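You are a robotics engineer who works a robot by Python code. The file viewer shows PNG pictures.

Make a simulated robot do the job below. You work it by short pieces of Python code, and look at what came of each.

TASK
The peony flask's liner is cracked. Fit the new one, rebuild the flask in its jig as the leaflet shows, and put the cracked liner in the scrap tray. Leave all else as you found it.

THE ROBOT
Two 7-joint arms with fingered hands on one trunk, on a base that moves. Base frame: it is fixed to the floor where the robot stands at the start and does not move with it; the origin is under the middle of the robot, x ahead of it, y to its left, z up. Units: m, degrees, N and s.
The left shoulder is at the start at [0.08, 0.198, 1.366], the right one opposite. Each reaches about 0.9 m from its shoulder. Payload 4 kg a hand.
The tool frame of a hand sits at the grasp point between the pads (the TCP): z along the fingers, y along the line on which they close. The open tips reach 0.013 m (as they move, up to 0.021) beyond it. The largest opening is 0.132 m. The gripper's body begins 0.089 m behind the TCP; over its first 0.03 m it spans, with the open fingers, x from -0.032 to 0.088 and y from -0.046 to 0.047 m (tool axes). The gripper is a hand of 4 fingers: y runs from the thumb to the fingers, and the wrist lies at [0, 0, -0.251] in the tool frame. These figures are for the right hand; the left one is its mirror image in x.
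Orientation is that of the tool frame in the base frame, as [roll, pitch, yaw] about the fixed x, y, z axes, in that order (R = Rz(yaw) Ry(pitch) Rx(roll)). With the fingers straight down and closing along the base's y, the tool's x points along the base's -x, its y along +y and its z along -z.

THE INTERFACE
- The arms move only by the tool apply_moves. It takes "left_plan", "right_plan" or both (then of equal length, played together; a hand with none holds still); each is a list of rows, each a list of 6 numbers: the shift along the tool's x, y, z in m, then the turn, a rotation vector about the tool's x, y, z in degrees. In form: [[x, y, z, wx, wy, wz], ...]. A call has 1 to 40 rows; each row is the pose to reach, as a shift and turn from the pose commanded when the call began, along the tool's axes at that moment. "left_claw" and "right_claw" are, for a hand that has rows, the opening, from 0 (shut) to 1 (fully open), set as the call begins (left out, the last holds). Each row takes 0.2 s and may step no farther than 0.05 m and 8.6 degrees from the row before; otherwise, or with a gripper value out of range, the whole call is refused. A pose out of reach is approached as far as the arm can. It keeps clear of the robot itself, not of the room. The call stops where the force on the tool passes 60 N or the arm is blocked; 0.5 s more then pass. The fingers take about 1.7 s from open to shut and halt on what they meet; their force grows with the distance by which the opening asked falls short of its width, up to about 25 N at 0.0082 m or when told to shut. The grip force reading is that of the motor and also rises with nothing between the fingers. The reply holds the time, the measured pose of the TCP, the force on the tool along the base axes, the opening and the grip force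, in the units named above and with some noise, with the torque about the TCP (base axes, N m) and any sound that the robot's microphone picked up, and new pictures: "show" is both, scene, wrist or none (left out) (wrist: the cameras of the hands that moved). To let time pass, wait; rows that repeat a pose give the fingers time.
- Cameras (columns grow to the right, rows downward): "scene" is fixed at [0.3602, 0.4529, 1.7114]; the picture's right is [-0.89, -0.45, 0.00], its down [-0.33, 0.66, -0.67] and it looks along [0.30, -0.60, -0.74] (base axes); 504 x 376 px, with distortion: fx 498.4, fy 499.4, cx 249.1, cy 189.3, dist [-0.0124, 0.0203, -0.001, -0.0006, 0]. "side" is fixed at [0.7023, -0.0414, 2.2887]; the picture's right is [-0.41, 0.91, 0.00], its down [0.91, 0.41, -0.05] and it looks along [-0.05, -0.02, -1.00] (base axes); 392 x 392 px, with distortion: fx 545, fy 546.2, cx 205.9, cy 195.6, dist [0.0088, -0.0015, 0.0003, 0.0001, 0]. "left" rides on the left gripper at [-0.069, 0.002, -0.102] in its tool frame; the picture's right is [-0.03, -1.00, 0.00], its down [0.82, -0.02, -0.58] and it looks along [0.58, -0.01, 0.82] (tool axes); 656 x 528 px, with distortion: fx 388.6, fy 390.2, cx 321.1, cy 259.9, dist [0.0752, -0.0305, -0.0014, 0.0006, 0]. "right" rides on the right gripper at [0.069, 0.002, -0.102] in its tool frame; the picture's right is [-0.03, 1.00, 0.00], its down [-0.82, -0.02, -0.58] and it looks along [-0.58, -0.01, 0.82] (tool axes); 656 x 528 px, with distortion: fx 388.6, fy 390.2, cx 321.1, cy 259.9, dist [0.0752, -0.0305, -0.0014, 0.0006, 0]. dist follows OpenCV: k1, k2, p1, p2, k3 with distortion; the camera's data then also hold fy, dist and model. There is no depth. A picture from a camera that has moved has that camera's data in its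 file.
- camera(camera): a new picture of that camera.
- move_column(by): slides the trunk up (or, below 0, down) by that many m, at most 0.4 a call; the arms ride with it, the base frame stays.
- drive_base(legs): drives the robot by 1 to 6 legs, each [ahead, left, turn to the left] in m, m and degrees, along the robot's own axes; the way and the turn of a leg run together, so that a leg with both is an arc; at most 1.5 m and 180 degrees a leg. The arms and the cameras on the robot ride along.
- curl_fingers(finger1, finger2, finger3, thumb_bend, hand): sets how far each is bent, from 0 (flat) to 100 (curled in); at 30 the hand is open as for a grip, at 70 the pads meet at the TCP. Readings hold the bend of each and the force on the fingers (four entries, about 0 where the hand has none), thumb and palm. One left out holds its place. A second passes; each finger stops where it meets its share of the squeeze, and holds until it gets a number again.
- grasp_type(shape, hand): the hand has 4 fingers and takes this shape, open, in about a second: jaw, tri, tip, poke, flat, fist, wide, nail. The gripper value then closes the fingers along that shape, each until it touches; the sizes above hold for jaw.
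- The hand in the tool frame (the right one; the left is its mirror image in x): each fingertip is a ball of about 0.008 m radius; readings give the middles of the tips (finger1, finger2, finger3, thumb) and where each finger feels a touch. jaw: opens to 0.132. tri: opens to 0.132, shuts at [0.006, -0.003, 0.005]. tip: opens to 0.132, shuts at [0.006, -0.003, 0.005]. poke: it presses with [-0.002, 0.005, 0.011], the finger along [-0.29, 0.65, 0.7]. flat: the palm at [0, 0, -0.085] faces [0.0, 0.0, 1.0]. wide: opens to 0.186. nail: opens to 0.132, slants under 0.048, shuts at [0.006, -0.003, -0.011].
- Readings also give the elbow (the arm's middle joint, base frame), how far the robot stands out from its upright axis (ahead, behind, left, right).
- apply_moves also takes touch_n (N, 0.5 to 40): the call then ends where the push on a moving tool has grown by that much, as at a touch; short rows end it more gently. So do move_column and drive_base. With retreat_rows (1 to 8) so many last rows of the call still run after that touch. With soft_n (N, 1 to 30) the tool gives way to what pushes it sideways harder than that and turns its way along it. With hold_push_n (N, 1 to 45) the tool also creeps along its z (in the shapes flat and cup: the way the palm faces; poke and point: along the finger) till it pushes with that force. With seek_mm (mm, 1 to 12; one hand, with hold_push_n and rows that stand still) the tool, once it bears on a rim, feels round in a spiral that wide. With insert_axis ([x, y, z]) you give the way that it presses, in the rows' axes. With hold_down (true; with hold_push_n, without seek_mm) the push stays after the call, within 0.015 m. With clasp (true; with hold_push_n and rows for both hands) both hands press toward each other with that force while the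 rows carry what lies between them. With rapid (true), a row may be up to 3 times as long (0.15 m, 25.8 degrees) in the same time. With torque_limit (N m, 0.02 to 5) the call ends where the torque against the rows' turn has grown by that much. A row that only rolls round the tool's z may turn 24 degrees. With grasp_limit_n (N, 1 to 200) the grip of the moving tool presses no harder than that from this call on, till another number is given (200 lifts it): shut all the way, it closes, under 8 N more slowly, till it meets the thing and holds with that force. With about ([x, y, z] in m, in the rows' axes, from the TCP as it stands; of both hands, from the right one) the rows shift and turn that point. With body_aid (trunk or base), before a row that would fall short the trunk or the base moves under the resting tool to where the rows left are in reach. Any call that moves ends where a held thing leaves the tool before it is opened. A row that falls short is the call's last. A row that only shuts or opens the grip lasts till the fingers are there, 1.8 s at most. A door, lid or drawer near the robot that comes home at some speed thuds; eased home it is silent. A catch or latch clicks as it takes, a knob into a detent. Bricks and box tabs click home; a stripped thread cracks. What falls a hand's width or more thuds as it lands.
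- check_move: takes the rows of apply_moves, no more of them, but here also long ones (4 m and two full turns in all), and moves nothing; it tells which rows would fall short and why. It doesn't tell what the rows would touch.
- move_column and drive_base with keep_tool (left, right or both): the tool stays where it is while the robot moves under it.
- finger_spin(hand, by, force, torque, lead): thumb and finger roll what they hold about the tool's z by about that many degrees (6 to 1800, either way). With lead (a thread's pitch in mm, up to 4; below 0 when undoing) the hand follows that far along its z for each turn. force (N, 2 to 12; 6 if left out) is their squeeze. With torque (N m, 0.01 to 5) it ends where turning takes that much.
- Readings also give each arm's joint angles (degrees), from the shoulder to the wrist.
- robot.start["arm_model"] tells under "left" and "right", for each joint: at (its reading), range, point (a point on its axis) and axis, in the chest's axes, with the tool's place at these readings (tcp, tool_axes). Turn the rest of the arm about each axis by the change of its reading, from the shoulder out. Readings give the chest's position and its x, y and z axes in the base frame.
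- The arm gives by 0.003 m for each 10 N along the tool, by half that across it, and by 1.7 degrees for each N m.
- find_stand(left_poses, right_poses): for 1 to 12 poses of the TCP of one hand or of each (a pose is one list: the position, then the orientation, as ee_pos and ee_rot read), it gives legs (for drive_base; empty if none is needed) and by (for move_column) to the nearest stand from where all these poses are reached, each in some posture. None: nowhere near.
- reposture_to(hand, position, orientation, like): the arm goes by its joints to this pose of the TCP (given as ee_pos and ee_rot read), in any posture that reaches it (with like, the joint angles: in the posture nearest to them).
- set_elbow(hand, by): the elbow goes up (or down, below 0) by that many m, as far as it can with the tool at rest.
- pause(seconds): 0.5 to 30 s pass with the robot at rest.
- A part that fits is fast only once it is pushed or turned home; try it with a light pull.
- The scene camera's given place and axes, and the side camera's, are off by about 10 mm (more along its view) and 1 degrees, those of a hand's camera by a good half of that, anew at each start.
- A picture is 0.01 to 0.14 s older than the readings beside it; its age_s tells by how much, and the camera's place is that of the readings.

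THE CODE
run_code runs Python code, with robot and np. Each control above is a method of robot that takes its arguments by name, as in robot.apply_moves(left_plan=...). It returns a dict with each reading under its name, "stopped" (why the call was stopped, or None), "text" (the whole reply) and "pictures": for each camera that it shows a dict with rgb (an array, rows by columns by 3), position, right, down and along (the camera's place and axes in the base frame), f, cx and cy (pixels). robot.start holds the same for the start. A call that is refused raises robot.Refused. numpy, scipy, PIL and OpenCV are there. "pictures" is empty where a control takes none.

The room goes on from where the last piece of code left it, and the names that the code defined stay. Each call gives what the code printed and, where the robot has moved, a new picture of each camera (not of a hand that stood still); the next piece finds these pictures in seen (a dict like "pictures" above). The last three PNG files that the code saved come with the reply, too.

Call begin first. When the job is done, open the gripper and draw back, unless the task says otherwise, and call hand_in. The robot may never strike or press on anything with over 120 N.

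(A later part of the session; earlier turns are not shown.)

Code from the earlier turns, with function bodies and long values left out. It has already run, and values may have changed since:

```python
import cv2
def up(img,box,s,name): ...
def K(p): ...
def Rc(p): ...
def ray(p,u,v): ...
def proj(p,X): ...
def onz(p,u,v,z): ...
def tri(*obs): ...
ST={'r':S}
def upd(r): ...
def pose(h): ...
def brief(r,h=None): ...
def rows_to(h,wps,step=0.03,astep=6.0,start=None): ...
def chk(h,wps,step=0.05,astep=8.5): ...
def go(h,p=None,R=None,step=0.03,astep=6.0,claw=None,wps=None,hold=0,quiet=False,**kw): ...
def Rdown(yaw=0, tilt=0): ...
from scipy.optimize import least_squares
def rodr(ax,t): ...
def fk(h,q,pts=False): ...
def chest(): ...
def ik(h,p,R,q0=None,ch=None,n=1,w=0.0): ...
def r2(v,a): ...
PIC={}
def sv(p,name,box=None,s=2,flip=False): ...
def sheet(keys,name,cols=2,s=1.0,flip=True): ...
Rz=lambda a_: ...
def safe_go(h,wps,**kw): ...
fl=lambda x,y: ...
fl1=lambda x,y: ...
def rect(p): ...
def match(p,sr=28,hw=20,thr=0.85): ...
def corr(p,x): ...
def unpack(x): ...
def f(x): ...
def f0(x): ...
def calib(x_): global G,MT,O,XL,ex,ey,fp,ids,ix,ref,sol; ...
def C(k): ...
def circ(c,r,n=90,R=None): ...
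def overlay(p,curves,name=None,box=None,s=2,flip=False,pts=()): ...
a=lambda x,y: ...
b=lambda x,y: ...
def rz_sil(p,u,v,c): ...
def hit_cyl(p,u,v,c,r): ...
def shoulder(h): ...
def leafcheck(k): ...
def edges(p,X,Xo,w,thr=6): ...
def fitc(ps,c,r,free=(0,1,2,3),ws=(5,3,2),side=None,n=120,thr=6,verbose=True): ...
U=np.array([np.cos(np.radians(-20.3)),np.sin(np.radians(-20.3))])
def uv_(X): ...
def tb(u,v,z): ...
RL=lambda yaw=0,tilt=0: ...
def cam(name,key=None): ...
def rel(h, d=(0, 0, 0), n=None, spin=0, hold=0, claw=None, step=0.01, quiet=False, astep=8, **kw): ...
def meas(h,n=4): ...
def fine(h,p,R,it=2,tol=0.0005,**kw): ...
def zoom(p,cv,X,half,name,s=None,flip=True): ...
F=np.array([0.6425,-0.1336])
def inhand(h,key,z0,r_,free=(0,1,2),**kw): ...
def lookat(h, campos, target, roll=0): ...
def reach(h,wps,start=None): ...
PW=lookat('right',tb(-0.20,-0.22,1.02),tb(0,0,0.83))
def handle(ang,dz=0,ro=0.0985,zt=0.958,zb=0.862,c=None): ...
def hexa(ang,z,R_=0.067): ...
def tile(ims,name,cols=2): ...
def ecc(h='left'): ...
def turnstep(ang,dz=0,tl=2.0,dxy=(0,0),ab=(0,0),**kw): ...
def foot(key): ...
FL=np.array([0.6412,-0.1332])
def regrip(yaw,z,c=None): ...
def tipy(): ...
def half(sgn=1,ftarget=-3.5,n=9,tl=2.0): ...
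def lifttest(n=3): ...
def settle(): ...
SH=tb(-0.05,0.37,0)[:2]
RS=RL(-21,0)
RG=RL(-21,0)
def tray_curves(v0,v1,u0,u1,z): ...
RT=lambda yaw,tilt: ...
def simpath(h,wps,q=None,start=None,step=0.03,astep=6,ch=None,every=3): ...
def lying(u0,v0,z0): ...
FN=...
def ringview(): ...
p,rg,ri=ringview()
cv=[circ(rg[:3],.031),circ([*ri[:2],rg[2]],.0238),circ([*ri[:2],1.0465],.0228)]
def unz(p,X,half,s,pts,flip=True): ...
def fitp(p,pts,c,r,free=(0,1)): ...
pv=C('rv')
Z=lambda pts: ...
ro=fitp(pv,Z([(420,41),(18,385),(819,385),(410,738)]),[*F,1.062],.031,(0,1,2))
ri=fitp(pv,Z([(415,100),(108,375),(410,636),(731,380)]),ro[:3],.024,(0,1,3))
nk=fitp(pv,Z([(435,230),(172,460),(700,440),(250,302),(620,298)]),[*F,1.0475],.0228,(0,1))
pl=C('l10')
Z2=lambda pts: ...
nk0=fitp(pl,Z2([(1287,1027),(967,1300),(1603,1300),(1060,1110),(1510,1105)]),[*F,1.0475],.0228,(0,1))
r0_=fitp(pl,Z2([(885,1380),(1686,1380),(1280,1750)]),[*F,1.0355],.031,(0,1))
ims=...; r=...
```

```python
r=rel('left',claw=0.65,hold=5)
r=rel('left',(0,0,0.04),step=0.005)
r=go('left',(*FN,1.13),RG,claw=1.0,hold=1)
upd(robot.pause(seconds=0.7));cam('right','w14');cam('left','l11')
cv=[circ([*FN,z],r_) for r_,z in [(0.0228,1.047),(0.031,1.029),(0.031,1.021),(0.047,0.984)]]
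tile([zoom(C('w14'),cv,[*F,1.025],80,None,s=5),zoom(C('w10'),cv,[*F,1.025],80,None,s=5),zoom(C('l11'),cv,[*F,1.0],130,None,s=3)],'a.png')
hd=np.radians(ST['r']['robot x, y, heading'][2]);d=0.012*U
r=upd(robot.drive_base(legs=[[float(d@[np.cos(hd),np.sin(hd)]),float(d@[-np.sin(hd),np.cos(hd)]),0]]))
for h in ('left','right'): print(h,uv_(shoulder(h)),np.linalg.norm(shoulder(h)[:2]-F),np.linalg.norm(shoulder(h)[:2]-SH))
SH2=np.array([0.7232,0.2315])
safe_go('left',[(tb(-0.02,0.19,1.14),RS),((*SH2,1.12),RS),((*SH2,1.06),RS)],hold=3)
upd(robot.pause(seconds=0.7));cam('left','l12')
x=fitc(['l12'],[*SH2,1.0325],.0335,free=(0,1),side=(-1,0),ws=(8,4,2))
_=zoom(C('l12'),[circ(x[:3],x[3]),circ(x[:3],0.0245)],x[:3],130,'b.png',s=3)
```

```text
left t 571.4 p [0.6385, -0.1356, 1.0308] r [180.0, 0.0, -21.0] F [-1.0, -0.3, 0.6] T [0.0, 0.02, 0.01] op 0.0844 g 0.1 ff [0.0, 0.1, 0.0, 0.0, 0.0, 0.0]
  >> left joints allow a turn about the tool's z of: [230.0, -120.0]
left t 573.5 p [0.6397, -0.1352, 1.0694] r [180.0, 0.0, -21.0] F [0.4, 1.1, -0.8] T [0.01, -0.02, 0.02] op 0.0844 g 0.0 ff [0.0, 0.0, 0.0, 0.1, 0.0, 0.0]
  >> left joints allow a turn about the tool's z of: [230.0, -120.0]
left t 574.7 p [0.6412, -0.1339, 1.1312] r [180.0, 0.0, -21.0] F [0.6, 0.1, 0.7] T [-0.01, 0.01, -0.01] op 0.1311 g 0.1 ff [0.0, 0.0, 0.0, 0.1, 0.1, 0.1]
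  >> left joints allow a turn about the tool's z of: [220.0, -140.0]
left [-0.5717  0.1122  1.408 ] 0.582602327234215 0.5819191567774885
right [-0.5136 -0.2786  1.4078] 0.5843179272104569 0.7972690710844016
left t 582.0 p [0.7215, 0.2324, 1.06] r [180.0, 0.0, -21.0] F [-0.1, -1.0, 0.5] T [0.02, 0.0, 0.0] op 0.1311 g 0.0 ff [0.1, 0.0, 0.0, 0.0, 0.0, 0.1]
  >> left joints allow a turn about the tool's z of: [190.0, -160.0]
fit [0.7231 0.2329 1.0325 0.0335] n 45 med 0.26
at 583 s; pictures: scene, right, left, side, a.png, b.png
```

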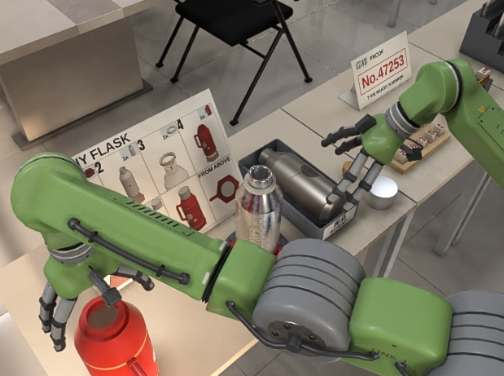

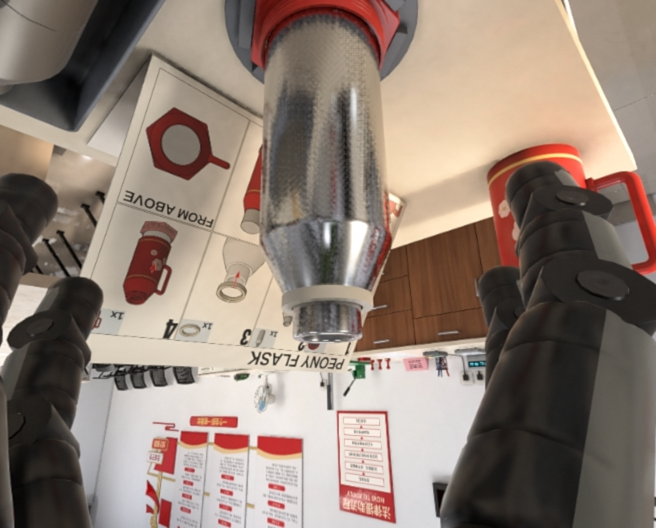

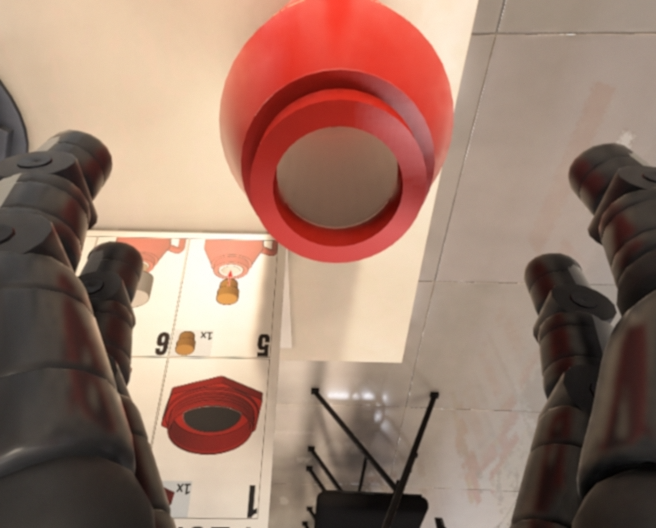

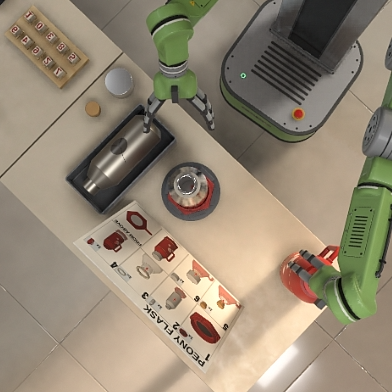

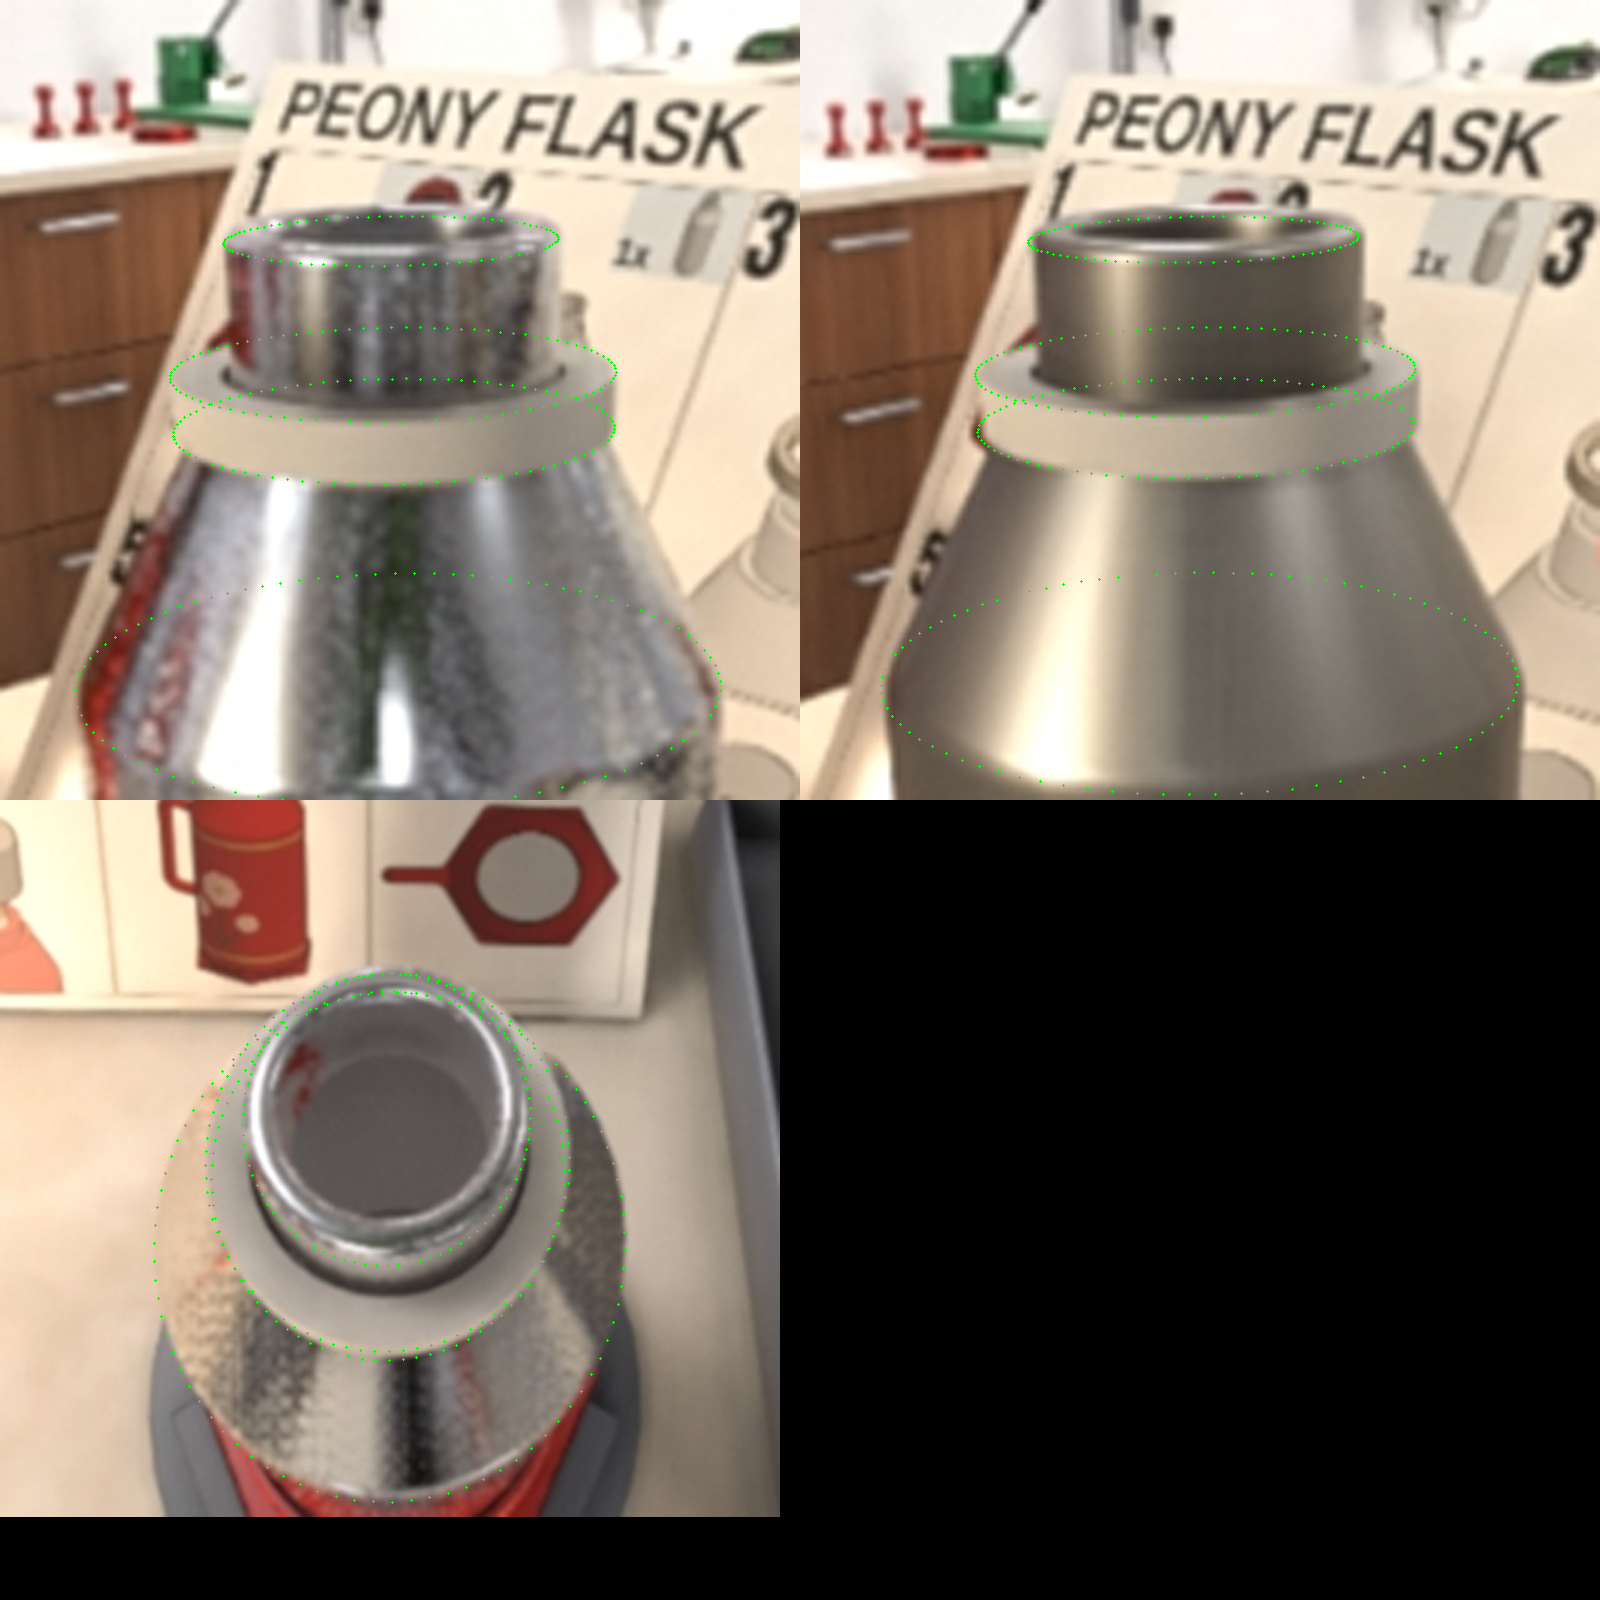

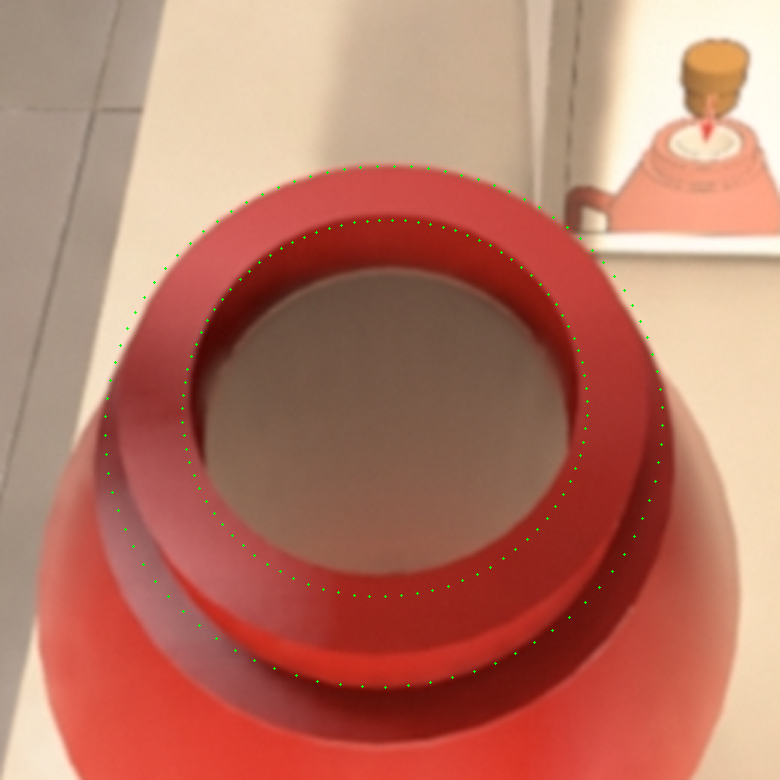

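```python
print(ST['r']['trunk travel left (down, up)'])
upv=ST['r']['trunk travel left (down, up)'][1]
if upv>0.004: r=upd(robot.move_column(by=float(upv-0.002)));print(r['chest position'])
SH2=np.array([0.7233,0.2320])
go('left',(*SH2,1.01),RS,step=0.012,hold=2)
r=go('left',(*SH2,0.968),RS,step=0.004,hold=2,touch_n=4)
if not r['stopped']:
    r=rel('left',claw=0.0,hold=4,grasp_limit_n=25);print(r['left_fingertips'])
    sg=meas('left');print(sg[0],sg[1].as_euler('xyz',degrees=True),sg[2],sg[3],tipy())
    r=rel('left',(0,0,0.02),step=0.003,hold=1)
    print(reach('left',[((*SH2,1.27),RS),(tb(0.0,0.19,1.275),RS),((*FN,1.275),RS),((*FN,0.99),RS)]))
```

```text
[-0.818, 0.022]
[0.0251, -0.0052, 1.427]
left t 585.5 p [0.7238, 0.232, 1.0093] r [180.0, 0.0, -21.0] F [-0.3, -0.7, -0.2] T [-0.03, 0.01, 0.0] op 0.1311 g 0.0 ff [0.1, 0.1, 0.0, 0.1, 0.1, 0.1]
  >> left joints allow a turn about the tool's z of: [200.0, -150.0]
left t 588.2 p [0.7223, 0.2304, 0.968] r [180.0, 0.0, -21.0] F [0.2, -0.2, 0.6] T [0.02, -0.01, 0.05] op 0.1311 g 0.1 ff [0.1, 0.0, 0.0, 0.0, 0.0, 0.0]
  >> left joints allow a turn about the tool's z of: [200.0, -140.0]
left t 590.2 p [0.7225, 0.2307, 0.968] r [180.0, 0.0, -21.1] F [0.9, 0.7, 0.3] T [0.1, 0.04, 0.0] op 0.0998 g 24.9 ff [22.8, 21.9, 21.4, 0.0, 23.3, 0.0]
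  >> left joints allow a turn about the tool's z of: [200.0, -140.0]
[[-0.0174, 0.0555, 0.0044], [0.0183, 0.0557, 0.0049], [0.0183, -0.0601, 0.0054], [-0.0189, -0.0592, 0.006]]
[0.7224 0.2306 0.968 ] [-179.975    0.     -21.1  ] [ 0.775  0.6   -0.1  ] [ 0.0525 -0.     -0.025 ] -0.0017000000000000001
left t 595.4 p [0.7218, 0.23, 0.9881] r [180.0, -0.1, -21.0] F [0.0, 0.6, -2.5] T [-0.04, -0.03, 0.02] op 0.0993 g 25.0 ff [23.2, 22.1, 21.3, 0.1, 23.4, 0.1]
  >> left joints allow a turn about the tool's z of: [200.0, -150.0]
(True, 'every row is in reach')
at 595 s; pictures: scene, right, left, side
```

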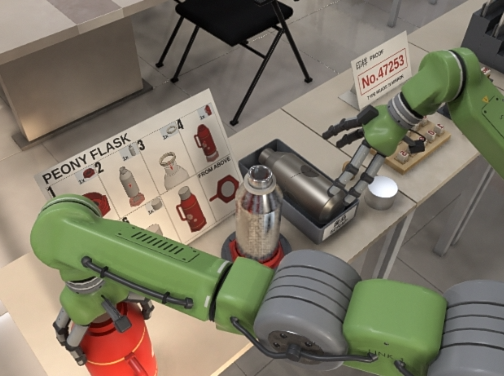

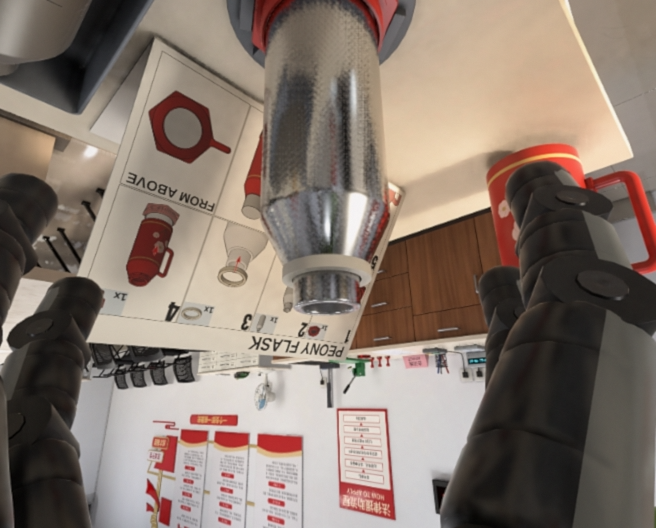

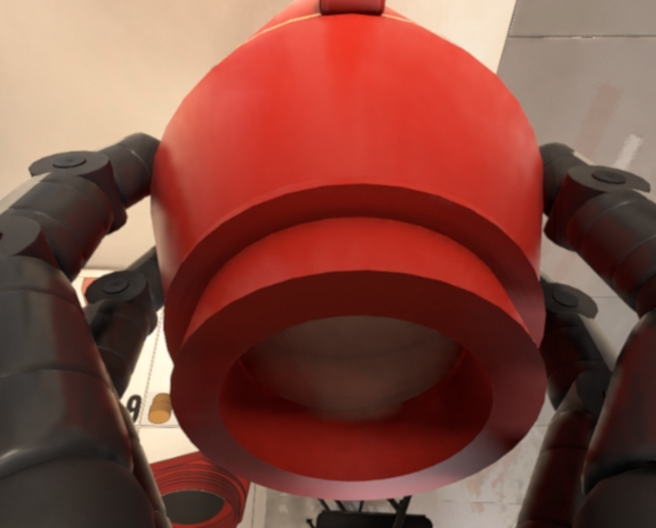

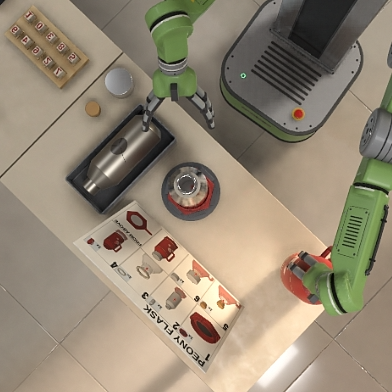

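```python
TS=np.array([0.6402,-0.1350])
r=go('left',(*SH2,1.272),RS,step=0.02,quiet=True)
r=go('left',wps=[(tb(0.0,0.19,1.275),RS),((*TS,1.275),RS)],step=0.02,hold=3)
r=go('left',(*TS,1.245),RS,step=0.005,hold=3,touch_n=3)
upd(robot.pause(seconds=1));cam('right','w15');cam('scene','sc4')
def shell_cv(c,ztcp):
    zb=ztcp-0.188;return [circ([*c,zb],.0565),circ([*c,zb+0.019],.0565),circ([*c,zb+0.177],.0565)]
p,R=pose('left');cv=shell_cv(FN,p[2])+[circ([*FN,1.021],.031)]
tile([zoom(C('w15'),cv,[*F,1.08],130,None,s=3),zoom(C('sc4'),cv,[*F,1.12],80,None,s=5,flip=False)],'a.png')
```

```text
left t 604.7 p [0.64, -0.1329, 1.2726] r [180.0, 0.0, -21.0] F [0.0, -0.3, -2.5] T [-0.01, -0.01, 0.0] op 0.0993 g 25.3 ff [22.8, 23.4, 22.1, 0.0, 24.2, 0.0]
  >> left joints allow a turn about the tool's z of: [210.0, -140.0]
left t 607.0 p [0.6399, -0.1365, 1.2461] r [180.0, 0.0, -21.0] F [-0.4, 0.3, -3.6] T [0.0, -0.02, -0.03] op 0.0993 g 25.2 ff [22.8, 23.4, 22.0, 0.1, 24.2, 0.0]
  >> left joints allow a turn about the tool's z of: [210.0, -140.0]
at 608 s; pictures: scene, left, side, a.png
```

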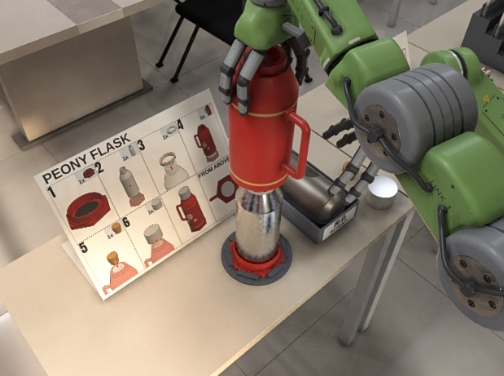

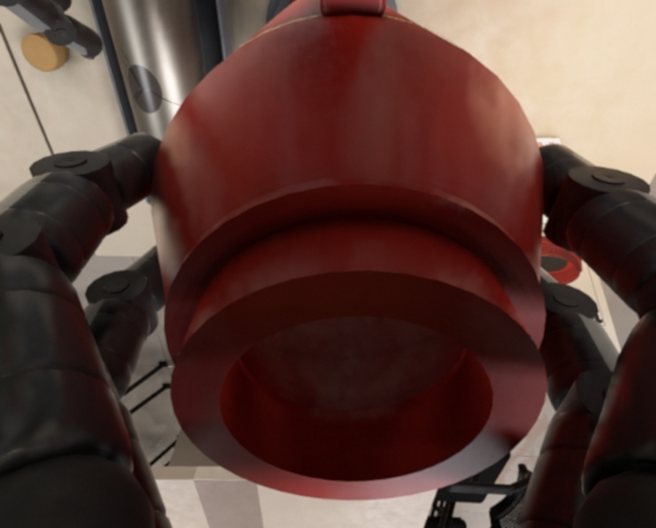

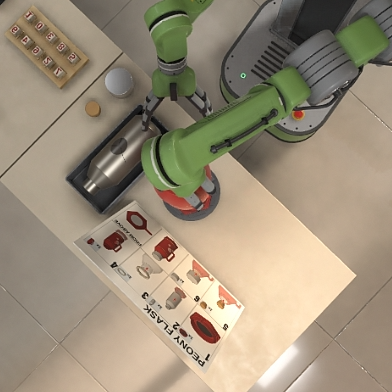

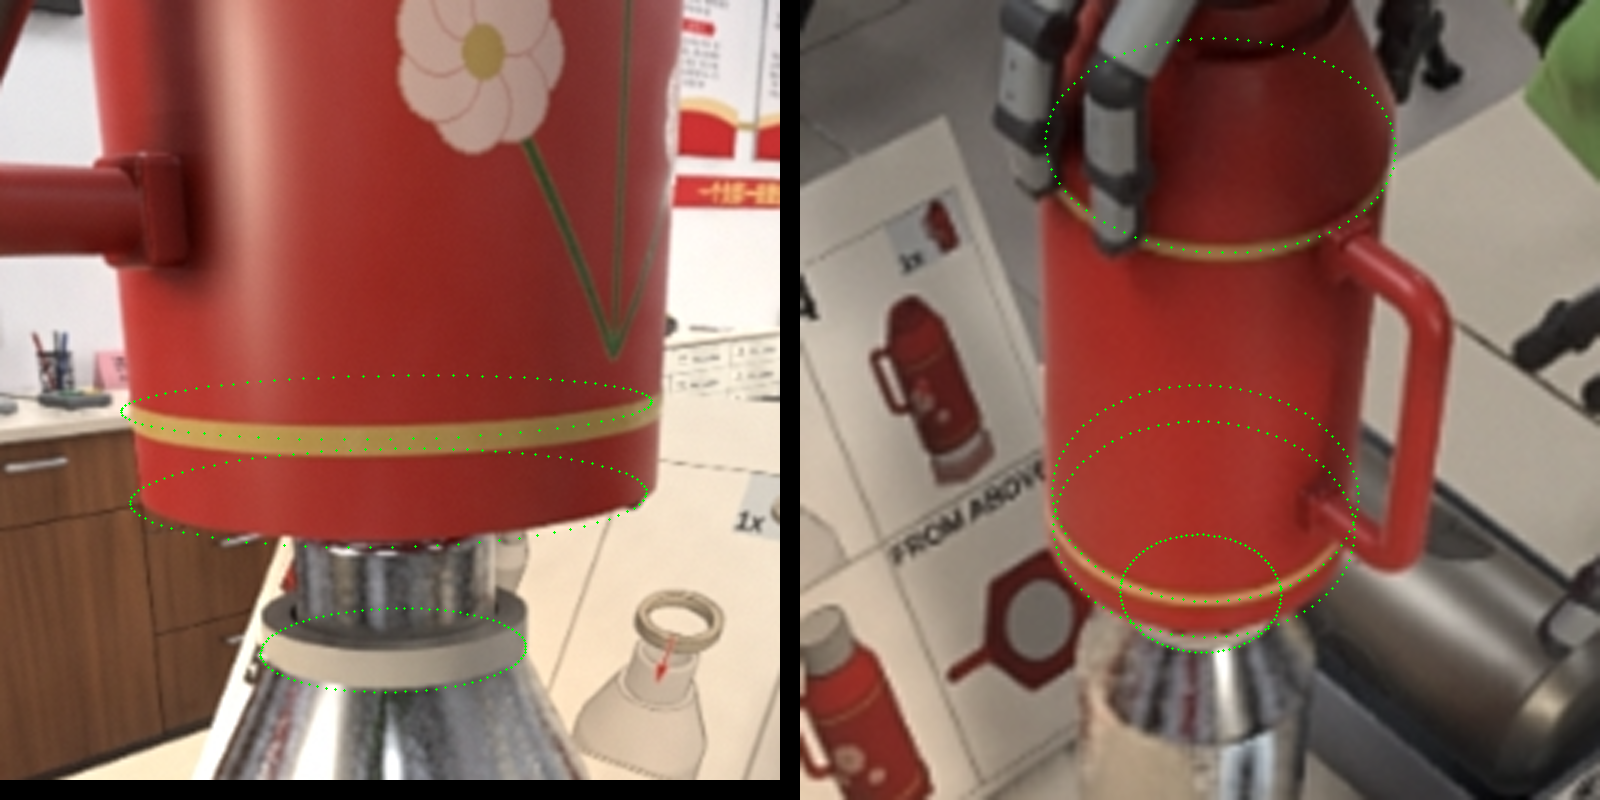

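```python
TS=np.array([0.6385,-0.1350])
for z in (1.19,1.13,1.07,1.022):
    r=go('left',(*TS,z),RS,step=0.004,touch_n=3,hold=1)
    if r['stopped']:break
safe_go('right',[PW],hold=2)
upd(robot.pause(seconds=1));cam('right','w16');cam('scene','sc5');cam('left','l13')
p,R=pose('left');cv=shell_cv(FN,p[2]+0.001)+[circ([*FN,0.82],.0505)]
tile([zoom(C('w16'),cv,[*F,0.83],100,None,s=4),zoom(C('sc5'),cv,[*F,0.89],80,None,s=5,flip=False)],'a.png')
```

```text
left t 611.7 p [0.6367, -0.1352, 1.1877] r [180.0, 0.0, -21.0] F [0.8, -0.8, -3.6] T [-0.01, -0.01, 0.0] op 0.0993 g 25.1 ff [22.6, 23.4, 22.4, 0.1, 23.8, 0.1]
  >> left joints allow a turn about the tool's z of: [220.0, -140.0]
left t 616.2 p [0.641, -0.1347, 1.1306] r [-179.9, 0.0, -21.0] F [0.2, 0.1, -2.9] T [0.02, -0.01, -0.01] op 0.0993 g 24.9 ff [22.6, 23.3, 22.1, 0.0, 23.5, 0.1]
  >> left joints allow a turn about the tool's z of: [230.0, -140.0]
left t 620.1 p [0.6372, -0.1348, 1.0704] r [180.0, 0.0, -21.0] F [-0.3, -0.4, -3.5] T [0.02, -0.02, -0.01] op 0.0993 g 24.8 ff [22.5, 24.0, 22.4, 0.0, 24.0, 0.0]
  >> left joints allow a turn about the tool's z of: [230.0, -120.0]
left t 623.4 p [0.6391, -0.1365, 1.0224] r [180.0, 0.0, -21.0] F [0.6, 0.1, -2.0] T [0.0, -0.03, -0.03] op 0.0994 g 25.1 ff [22.5, 24.1, 22.5, 0.0, 24.0, 0.0]
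  >> left joints allow a turn about the tool's z of: [240.0, -110.0]
right t 626.1 p [0.4682, -0.223, 0.9493] r [179.9, 22.2, -152.4] F [1.2, -0.3, 0.0] T [0.01, 0.0, 0.02] op 0.132 g 0.1 ff [0.1, 0.0, 0.1, 0.1, 0.0, 0.0]
  >> right joints allow a turn about the tool's z of: [150.0, -190.0]
at 627 s; pictures: scene, right, left, side, a.png
```

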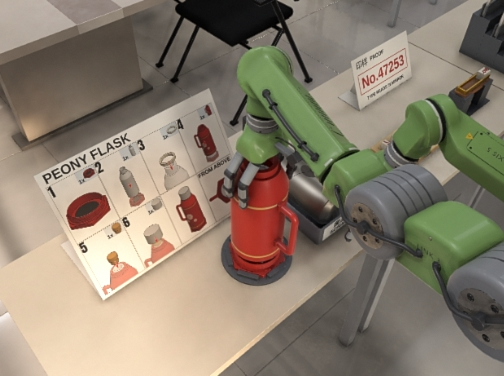

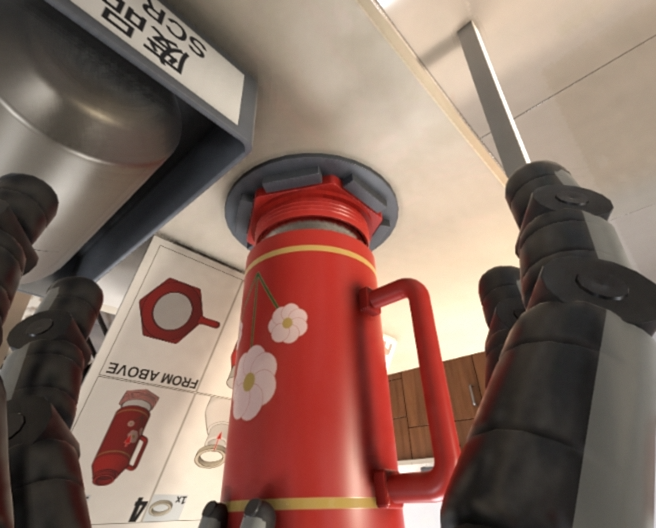

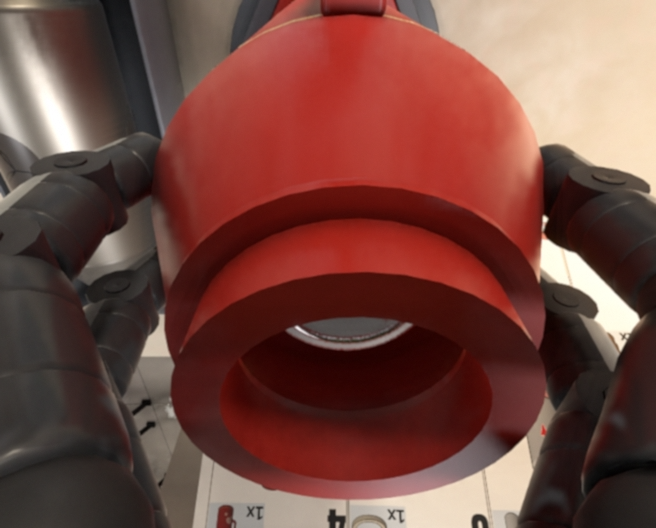

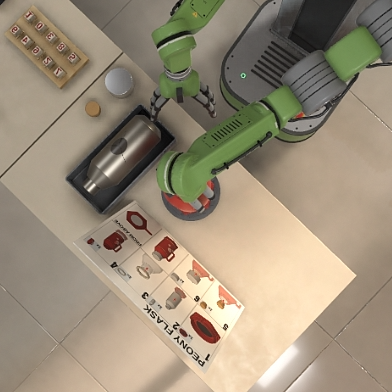

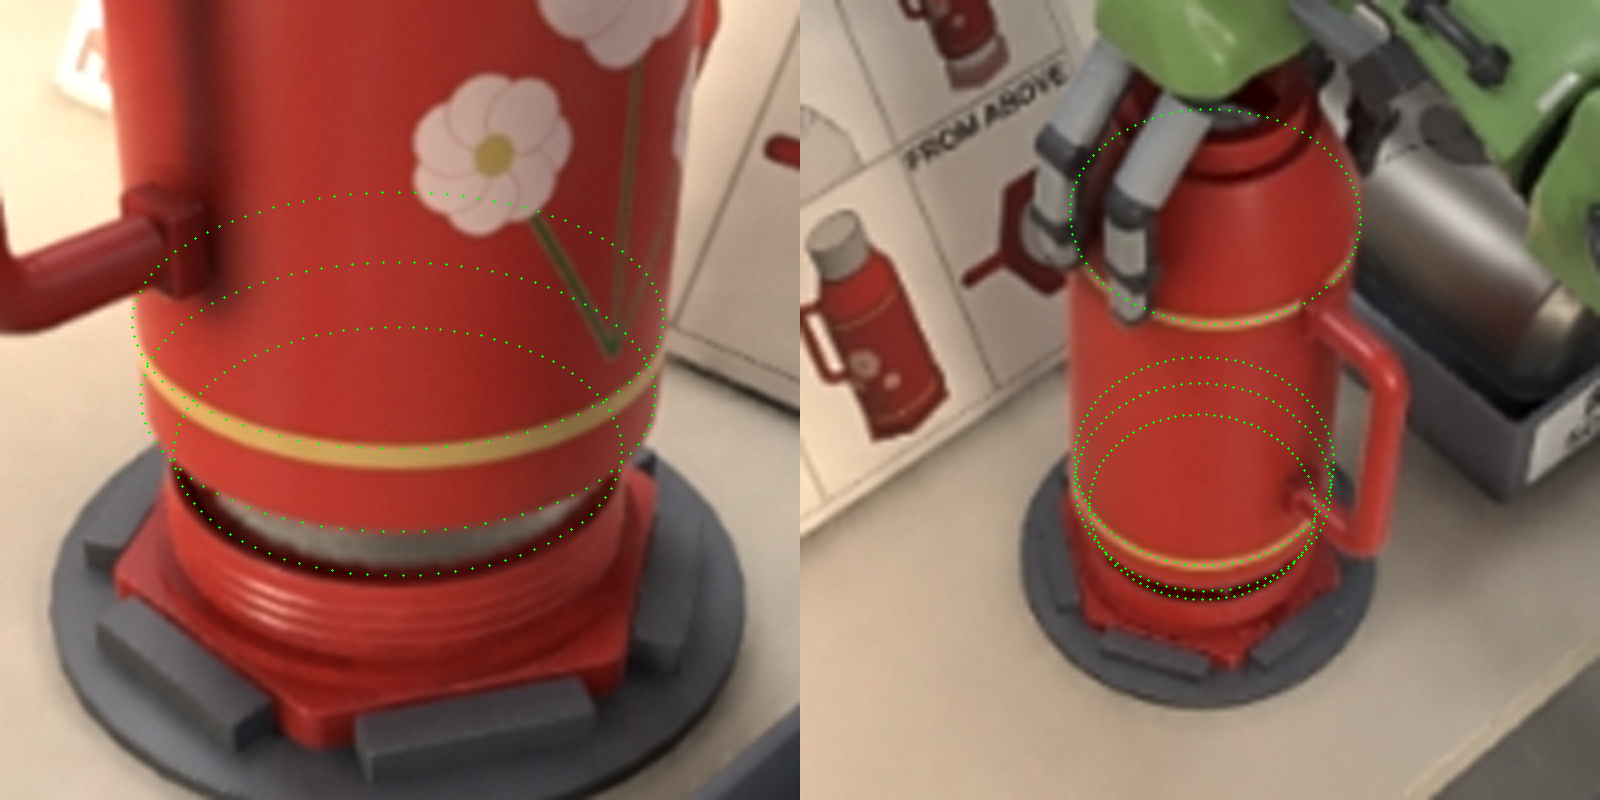

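```python
r=rel('left',(0,0.0005,-0.034),n=34,touch_n=4)
m_=meas('left');print(m_[0],m_[2],m_[3]);cam('left','l14')
tile([foot('t0'),cv2.resize(PIC['w7']['rgb'][130:250,210:410][::-1,::-1],None,fx=4,fy=4,interpolation=cv2.INTER_CUBIC)],'a.png')
```

```text
STOPPED: stopped in row 31 (left hand): the force on the tool changed by as much as was asked; the commanded pose now lies on the row's line, as far along as the tool got
left t 633.7 p [0.638, -0.136, 0.9957] r [180.0, 0.1, -21.0] F [0.4, 0.7, -4.6] T [-0.04, -0.01, -0.02] op 0.0993 g 25.3 ff [22.9, 23.6, 23.1, 0.0, 24.3, 0.0]
  >> left joints allow a turn about the tool's z of: [240.0, -110.0]
  >> stopped in row 31 (left hand): the force on the tool changed by as much as was asked; the commanded pose now lies on the row's line, as far along as the tool got
[ 0.638  -0.1354  0.9972] [-0.05   0.075 -3.525] [-0.0125 -0.0125 -0.    ]
at 636 s; pictures: scene, left, side, a.png
```

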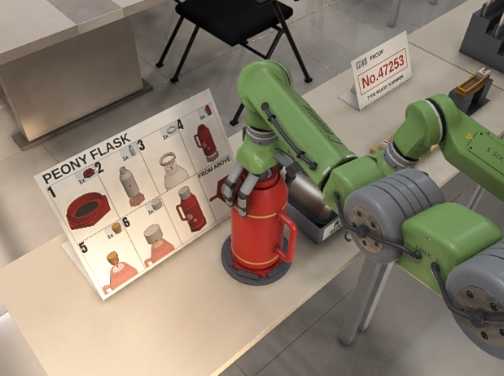

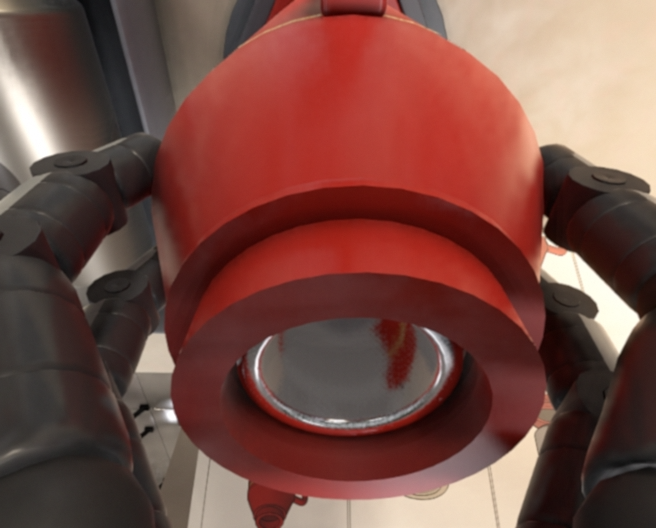

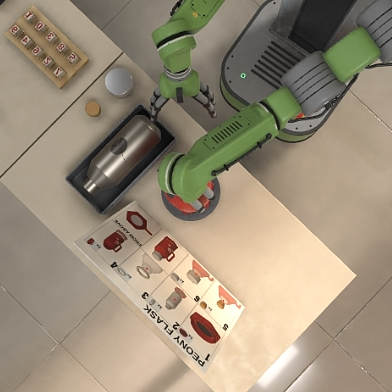

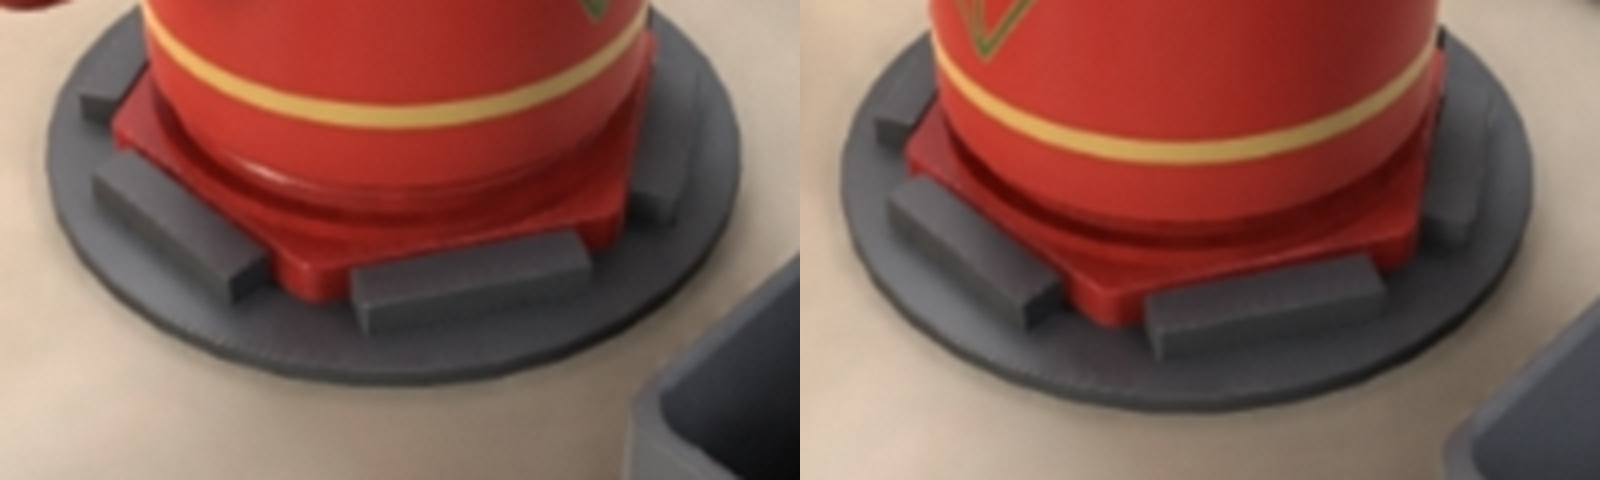

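```python
for i in range(8):
    rel('left',(0,0,-0.001),n=2,hold=2,quiet=True);m_=meas('left',1);print(m_[0],m_[2],m_[3])
    if m_[2][2]>2.5:break
ims=[foot('t0')]
def screw(angs,ftarget=3.0,tl=1.0):
    r=ST['r'];ab=(0,tipy());print('about',ab)
    for a_ in angs:
        fz=r['left_contact_force'][2];fxy=np.array(r['left_contact_force'][:2])
        r=turnstep(-a_,dz=float(np.clip((fz-ftarget)*0.00022,-0.001,0.001))-0.004*a_/360,dxy=np.clip(fxy*0.00005,-.001,.001),ab=ab,tl=tl)
        if r['stopped'] or np.linalg.norm(r['left_contact_force'])>20 or abs(r['left_wrist_torque'][2])>0.5:break
    return r
r=screw([15]*6)
ims.append(foot('t1'));tile(ims,'a.png')
```

```text
[ 0.638  -0.1365  0.9952] [ 0.  -0.2 -2.1] [-0.01  0.06  0.  ]
[ 0.6381 -0.1356  0.9953] [-0.6 -0.2 -2.6] [-0.02  0.01  0.03]
[ 0.6381 -0.1361  0.9949] [-0.3  1.5 -1.1] [-0.02  0.01  0.01]
[ 0.6377 -0.136   0.9948] [ 0.6 -0.4  3.1] [-0.04 -0.02  0.  ]
about (0, -0.0019000000000000006)
yaw -36.1 [179.8, 0.0] [0.6389, -0.134, 0.9947] F [-0.2, 0.8, 2.5] T [-0.03, 0.0, 0.05] []
yaw -50.9 [179.8, 0.0] [0.6388, -0.1336, 0.9945] F [0.3, 0.7, 2.9] T [-0.06, 0.06, 0.06] []
yaw -66.0 [179.9, -0.1] [0.6373, -0.1331, 0.9945] F [1.5, 1.4, 3.5] T [-0.08, 0.13, 0.06] []
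yaw -80.9 [179.7, -0.3] [0.6376, -0.1326, 0.9943] F [0.4, 1.6, 1.8] T [0.04, 0.06, 0.07] []
yaw -95.9 [179.8, 0.0] [0.6384, -0.1331, 0.9945] F [2.3, 1.9, 3.4] T [-0.01, 0.04, 0.06] []
yaw -111.1 [179.9, 0.1] [0.637, -0.1338, 0.9947] F [2.2, 2.3, 2.3] T [0.01, 0.05, 0.13] []
at 655 s; pictures: scene, left, side, a.png
```

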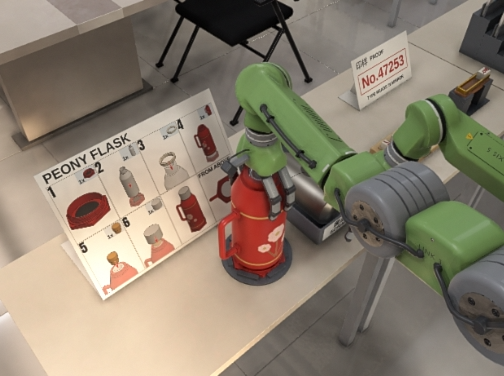

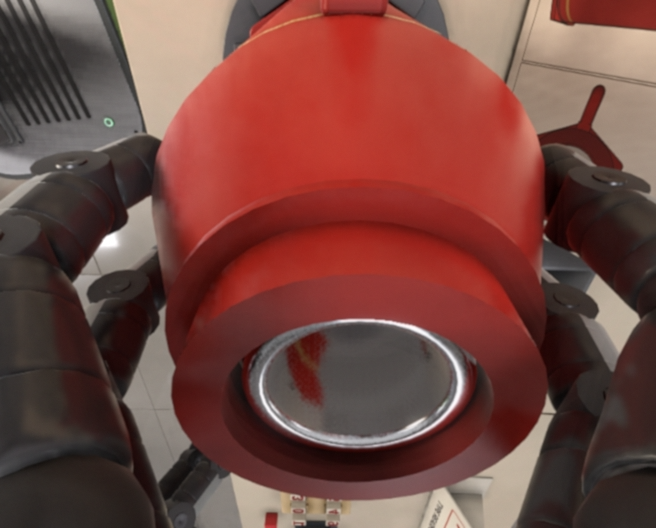

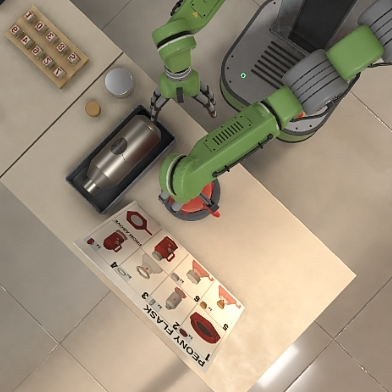

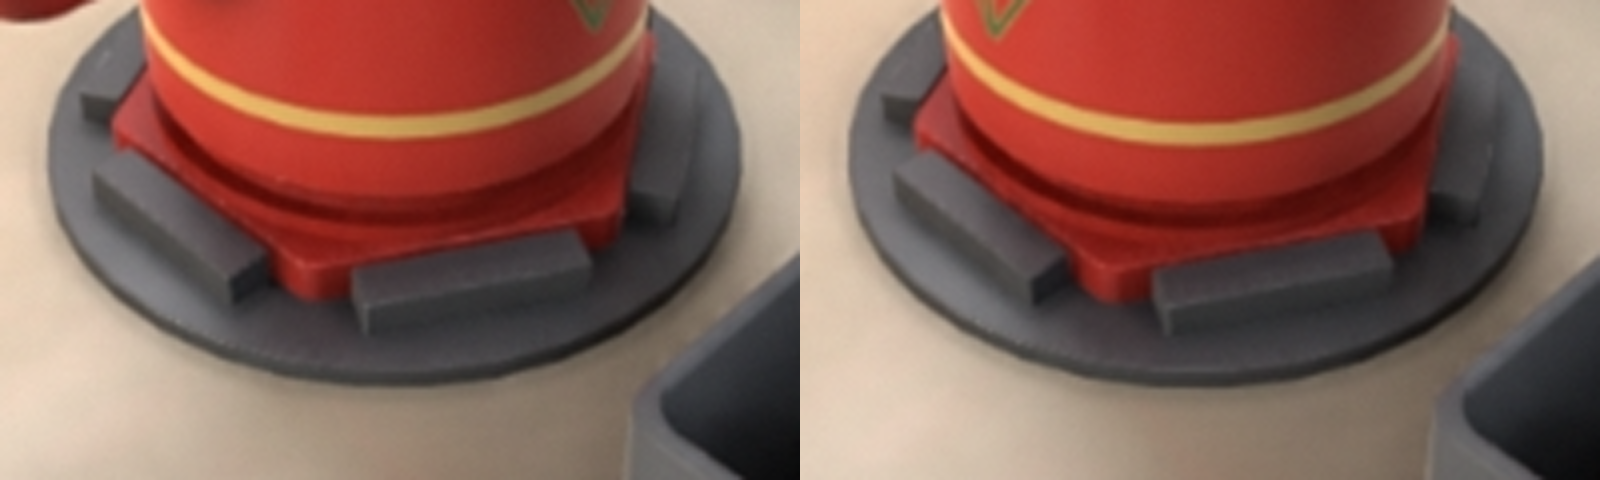

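```python
r=screw([15]*6,ftarget=2.0)
ims=[foot('t0')]
def regrip2(yaw,z,back=180,c=None):
    c=FL if c is None else c
    rel('left',claw=1.0,hold=2,quiet=True)
    p,R=pose('left');y0=R.as_euler('xyz',degrees=True)[2]
    go('left',(*c,z+0.035),RL(y0,0),step=0.012,quiet=True)
    r=rel('left',spin=-back,astep=12,hold=1,quiet=True)
    go('left',(*c,z+0.012),RL(yaw,0),step=0.008,hold=2,quiet=True,touch_n=6)
    r=go('left',(*c,z),RL(yaw,0),step=0.004,hold=2,touch_n=6)
    if r['stopped']: return None
    r=rel('left',claw=0.0,hold=3,grasp_limit_n=25);print(r['left_fingertips']);return r
FL=np.array([0.6405,-0.1335])
if not r['stopped'] and abs(r['left_wrist_torque'][2])<0.4:
    if regrip2(-21,0.992):
        r=screw([20]*9,ftarget=1.0);ims.append(foot('t1'))
tile(ims,'a.png')
```

```text
about (0, -0.0020250000000000008)
yaw -125.9 [-179.9, -0.2] [0.6376, -0.1309, 0.9938] F [2.9, 0.0, 3.5] T [0.06, 0.05, 0.02] []
yaw -140.9 [-180.0, -0.2] [0.6389, -0.1321, 0.9936] F [3.4, 0.3, 3.0] T [0.14, 0.06, 0.05] []
yaw -155.7 [179.8, 0.0] [0.6394, -0.1321, 0.9936] F [3.0, 0.4, 0.8] T [-0.02, -0.02, 0.08] []
yaw -170.8 [179.9, 0.0] [0.6407, -0.1311, 0.994] F [1.1, 0.2, 0.3] T [0.06, 0.03, 0.03] []
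yaw 173.9 [179.9, 0.0] [0.6409, -0.1308, 0.9929] F [2.4, -0.9, 1.7] T [0.0, 0.02, 0.09] []
yaw 159.3 [179.8, 0.1] [0.6414, -0.1312, 0.9927] F [3.2, -1.4, 2.3] T [0.04, 0.02, 0.06] []
left t 677.1 p [0.6413, -0.1329, 0.9913] r [-179.9, -0.1, -21.0] F [-1.2, 0.0, 0.5] T [0.01, -0.03, 0.0] op 0.1319 g 0.0 ff [0.1, 0.1, 0.0, 0.1, 0.0, 0.0]
  >> left joints allow a turn about the tool's z of: [240.0, -110.0]
left t 679.5 p [0.6414, -0.1329, 0.9913] r [-179.9, -0.1, -21.1] F [-0.2, -0.9, 0.2] T [0.03, 0.07, -0.03] op 0.0999 g 24.9 ff [22.7, 23.3, 21.9, 0.0, 23.2, 0.0]
  >> left joints allow a turn about the tool's z of: [240.0, -110.0]
[[-0.0178, 0.0587, 0.0057], [0.0182, 0.0583, 0.0061], [0.0181, -0.0585, 0.0065], [-0.0191, -0.0573, 0.006]]
about (0, 0.0002999999999999982)
yaw -41.1 [-179.9, 0.0] [0.6399, -0.1331, 0.9917] F [-0.4, -1.4, 0.6] T [0.03, 0.01, 0.01] []
yaw -61.2 [-179.8, 0.0] [0.6395, -0.1329, 0.9916] F [1.1, -0.9, -0.5] T [0.01, -0.09, 0.04] []
yaw -81.1 [-179.8, 0.1] [0.6397, -0.1333, 0.9913] F [-0.4, -1.8, 0.1] T [-0.02, -0.07, 0.04] []
yaw -100.8 [-179.9, 0.1] [0.6411, -0.133, 0.9921] F [-0.5, -1.9, 0.5] T [-0.07, 0.0, 0.02] []
yaw -121.2 [-179.9, 0.0] [0.6411, -0.1331, 0.9918] F [-1.4, -2.4, -0.8] T [0.02, -0.02, 0.06] []
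yaw -141.2 [-179.8, 0.1] [0.6408, -0.1335, 0.9903] F [-1.4, -2.4, 2.4] T [-0.06, 0.0, 0.09] []
yaw -161.3 [-179.9, 0.0] [0.6409, -0.1337, 0.9901] F [-2.1, -1.9, 0.3] T [-0.03, 0.05, 0.04] []
yaw 178.8 [-179.9, 0.1] [0.6407, -0.1339, 0.9898] F [-0.6, 1.7, 1.5] T [0.04, 0.05, -0.01] []
yaw 158.7 [-179.9, 0.1] [0.639, -0.1331, 0.9892] F [-0.7, 1.0, -0.6] T [-0.07, 0.02, 0.02] []
at 698 s; pictures: scene, left, side, a.png
```

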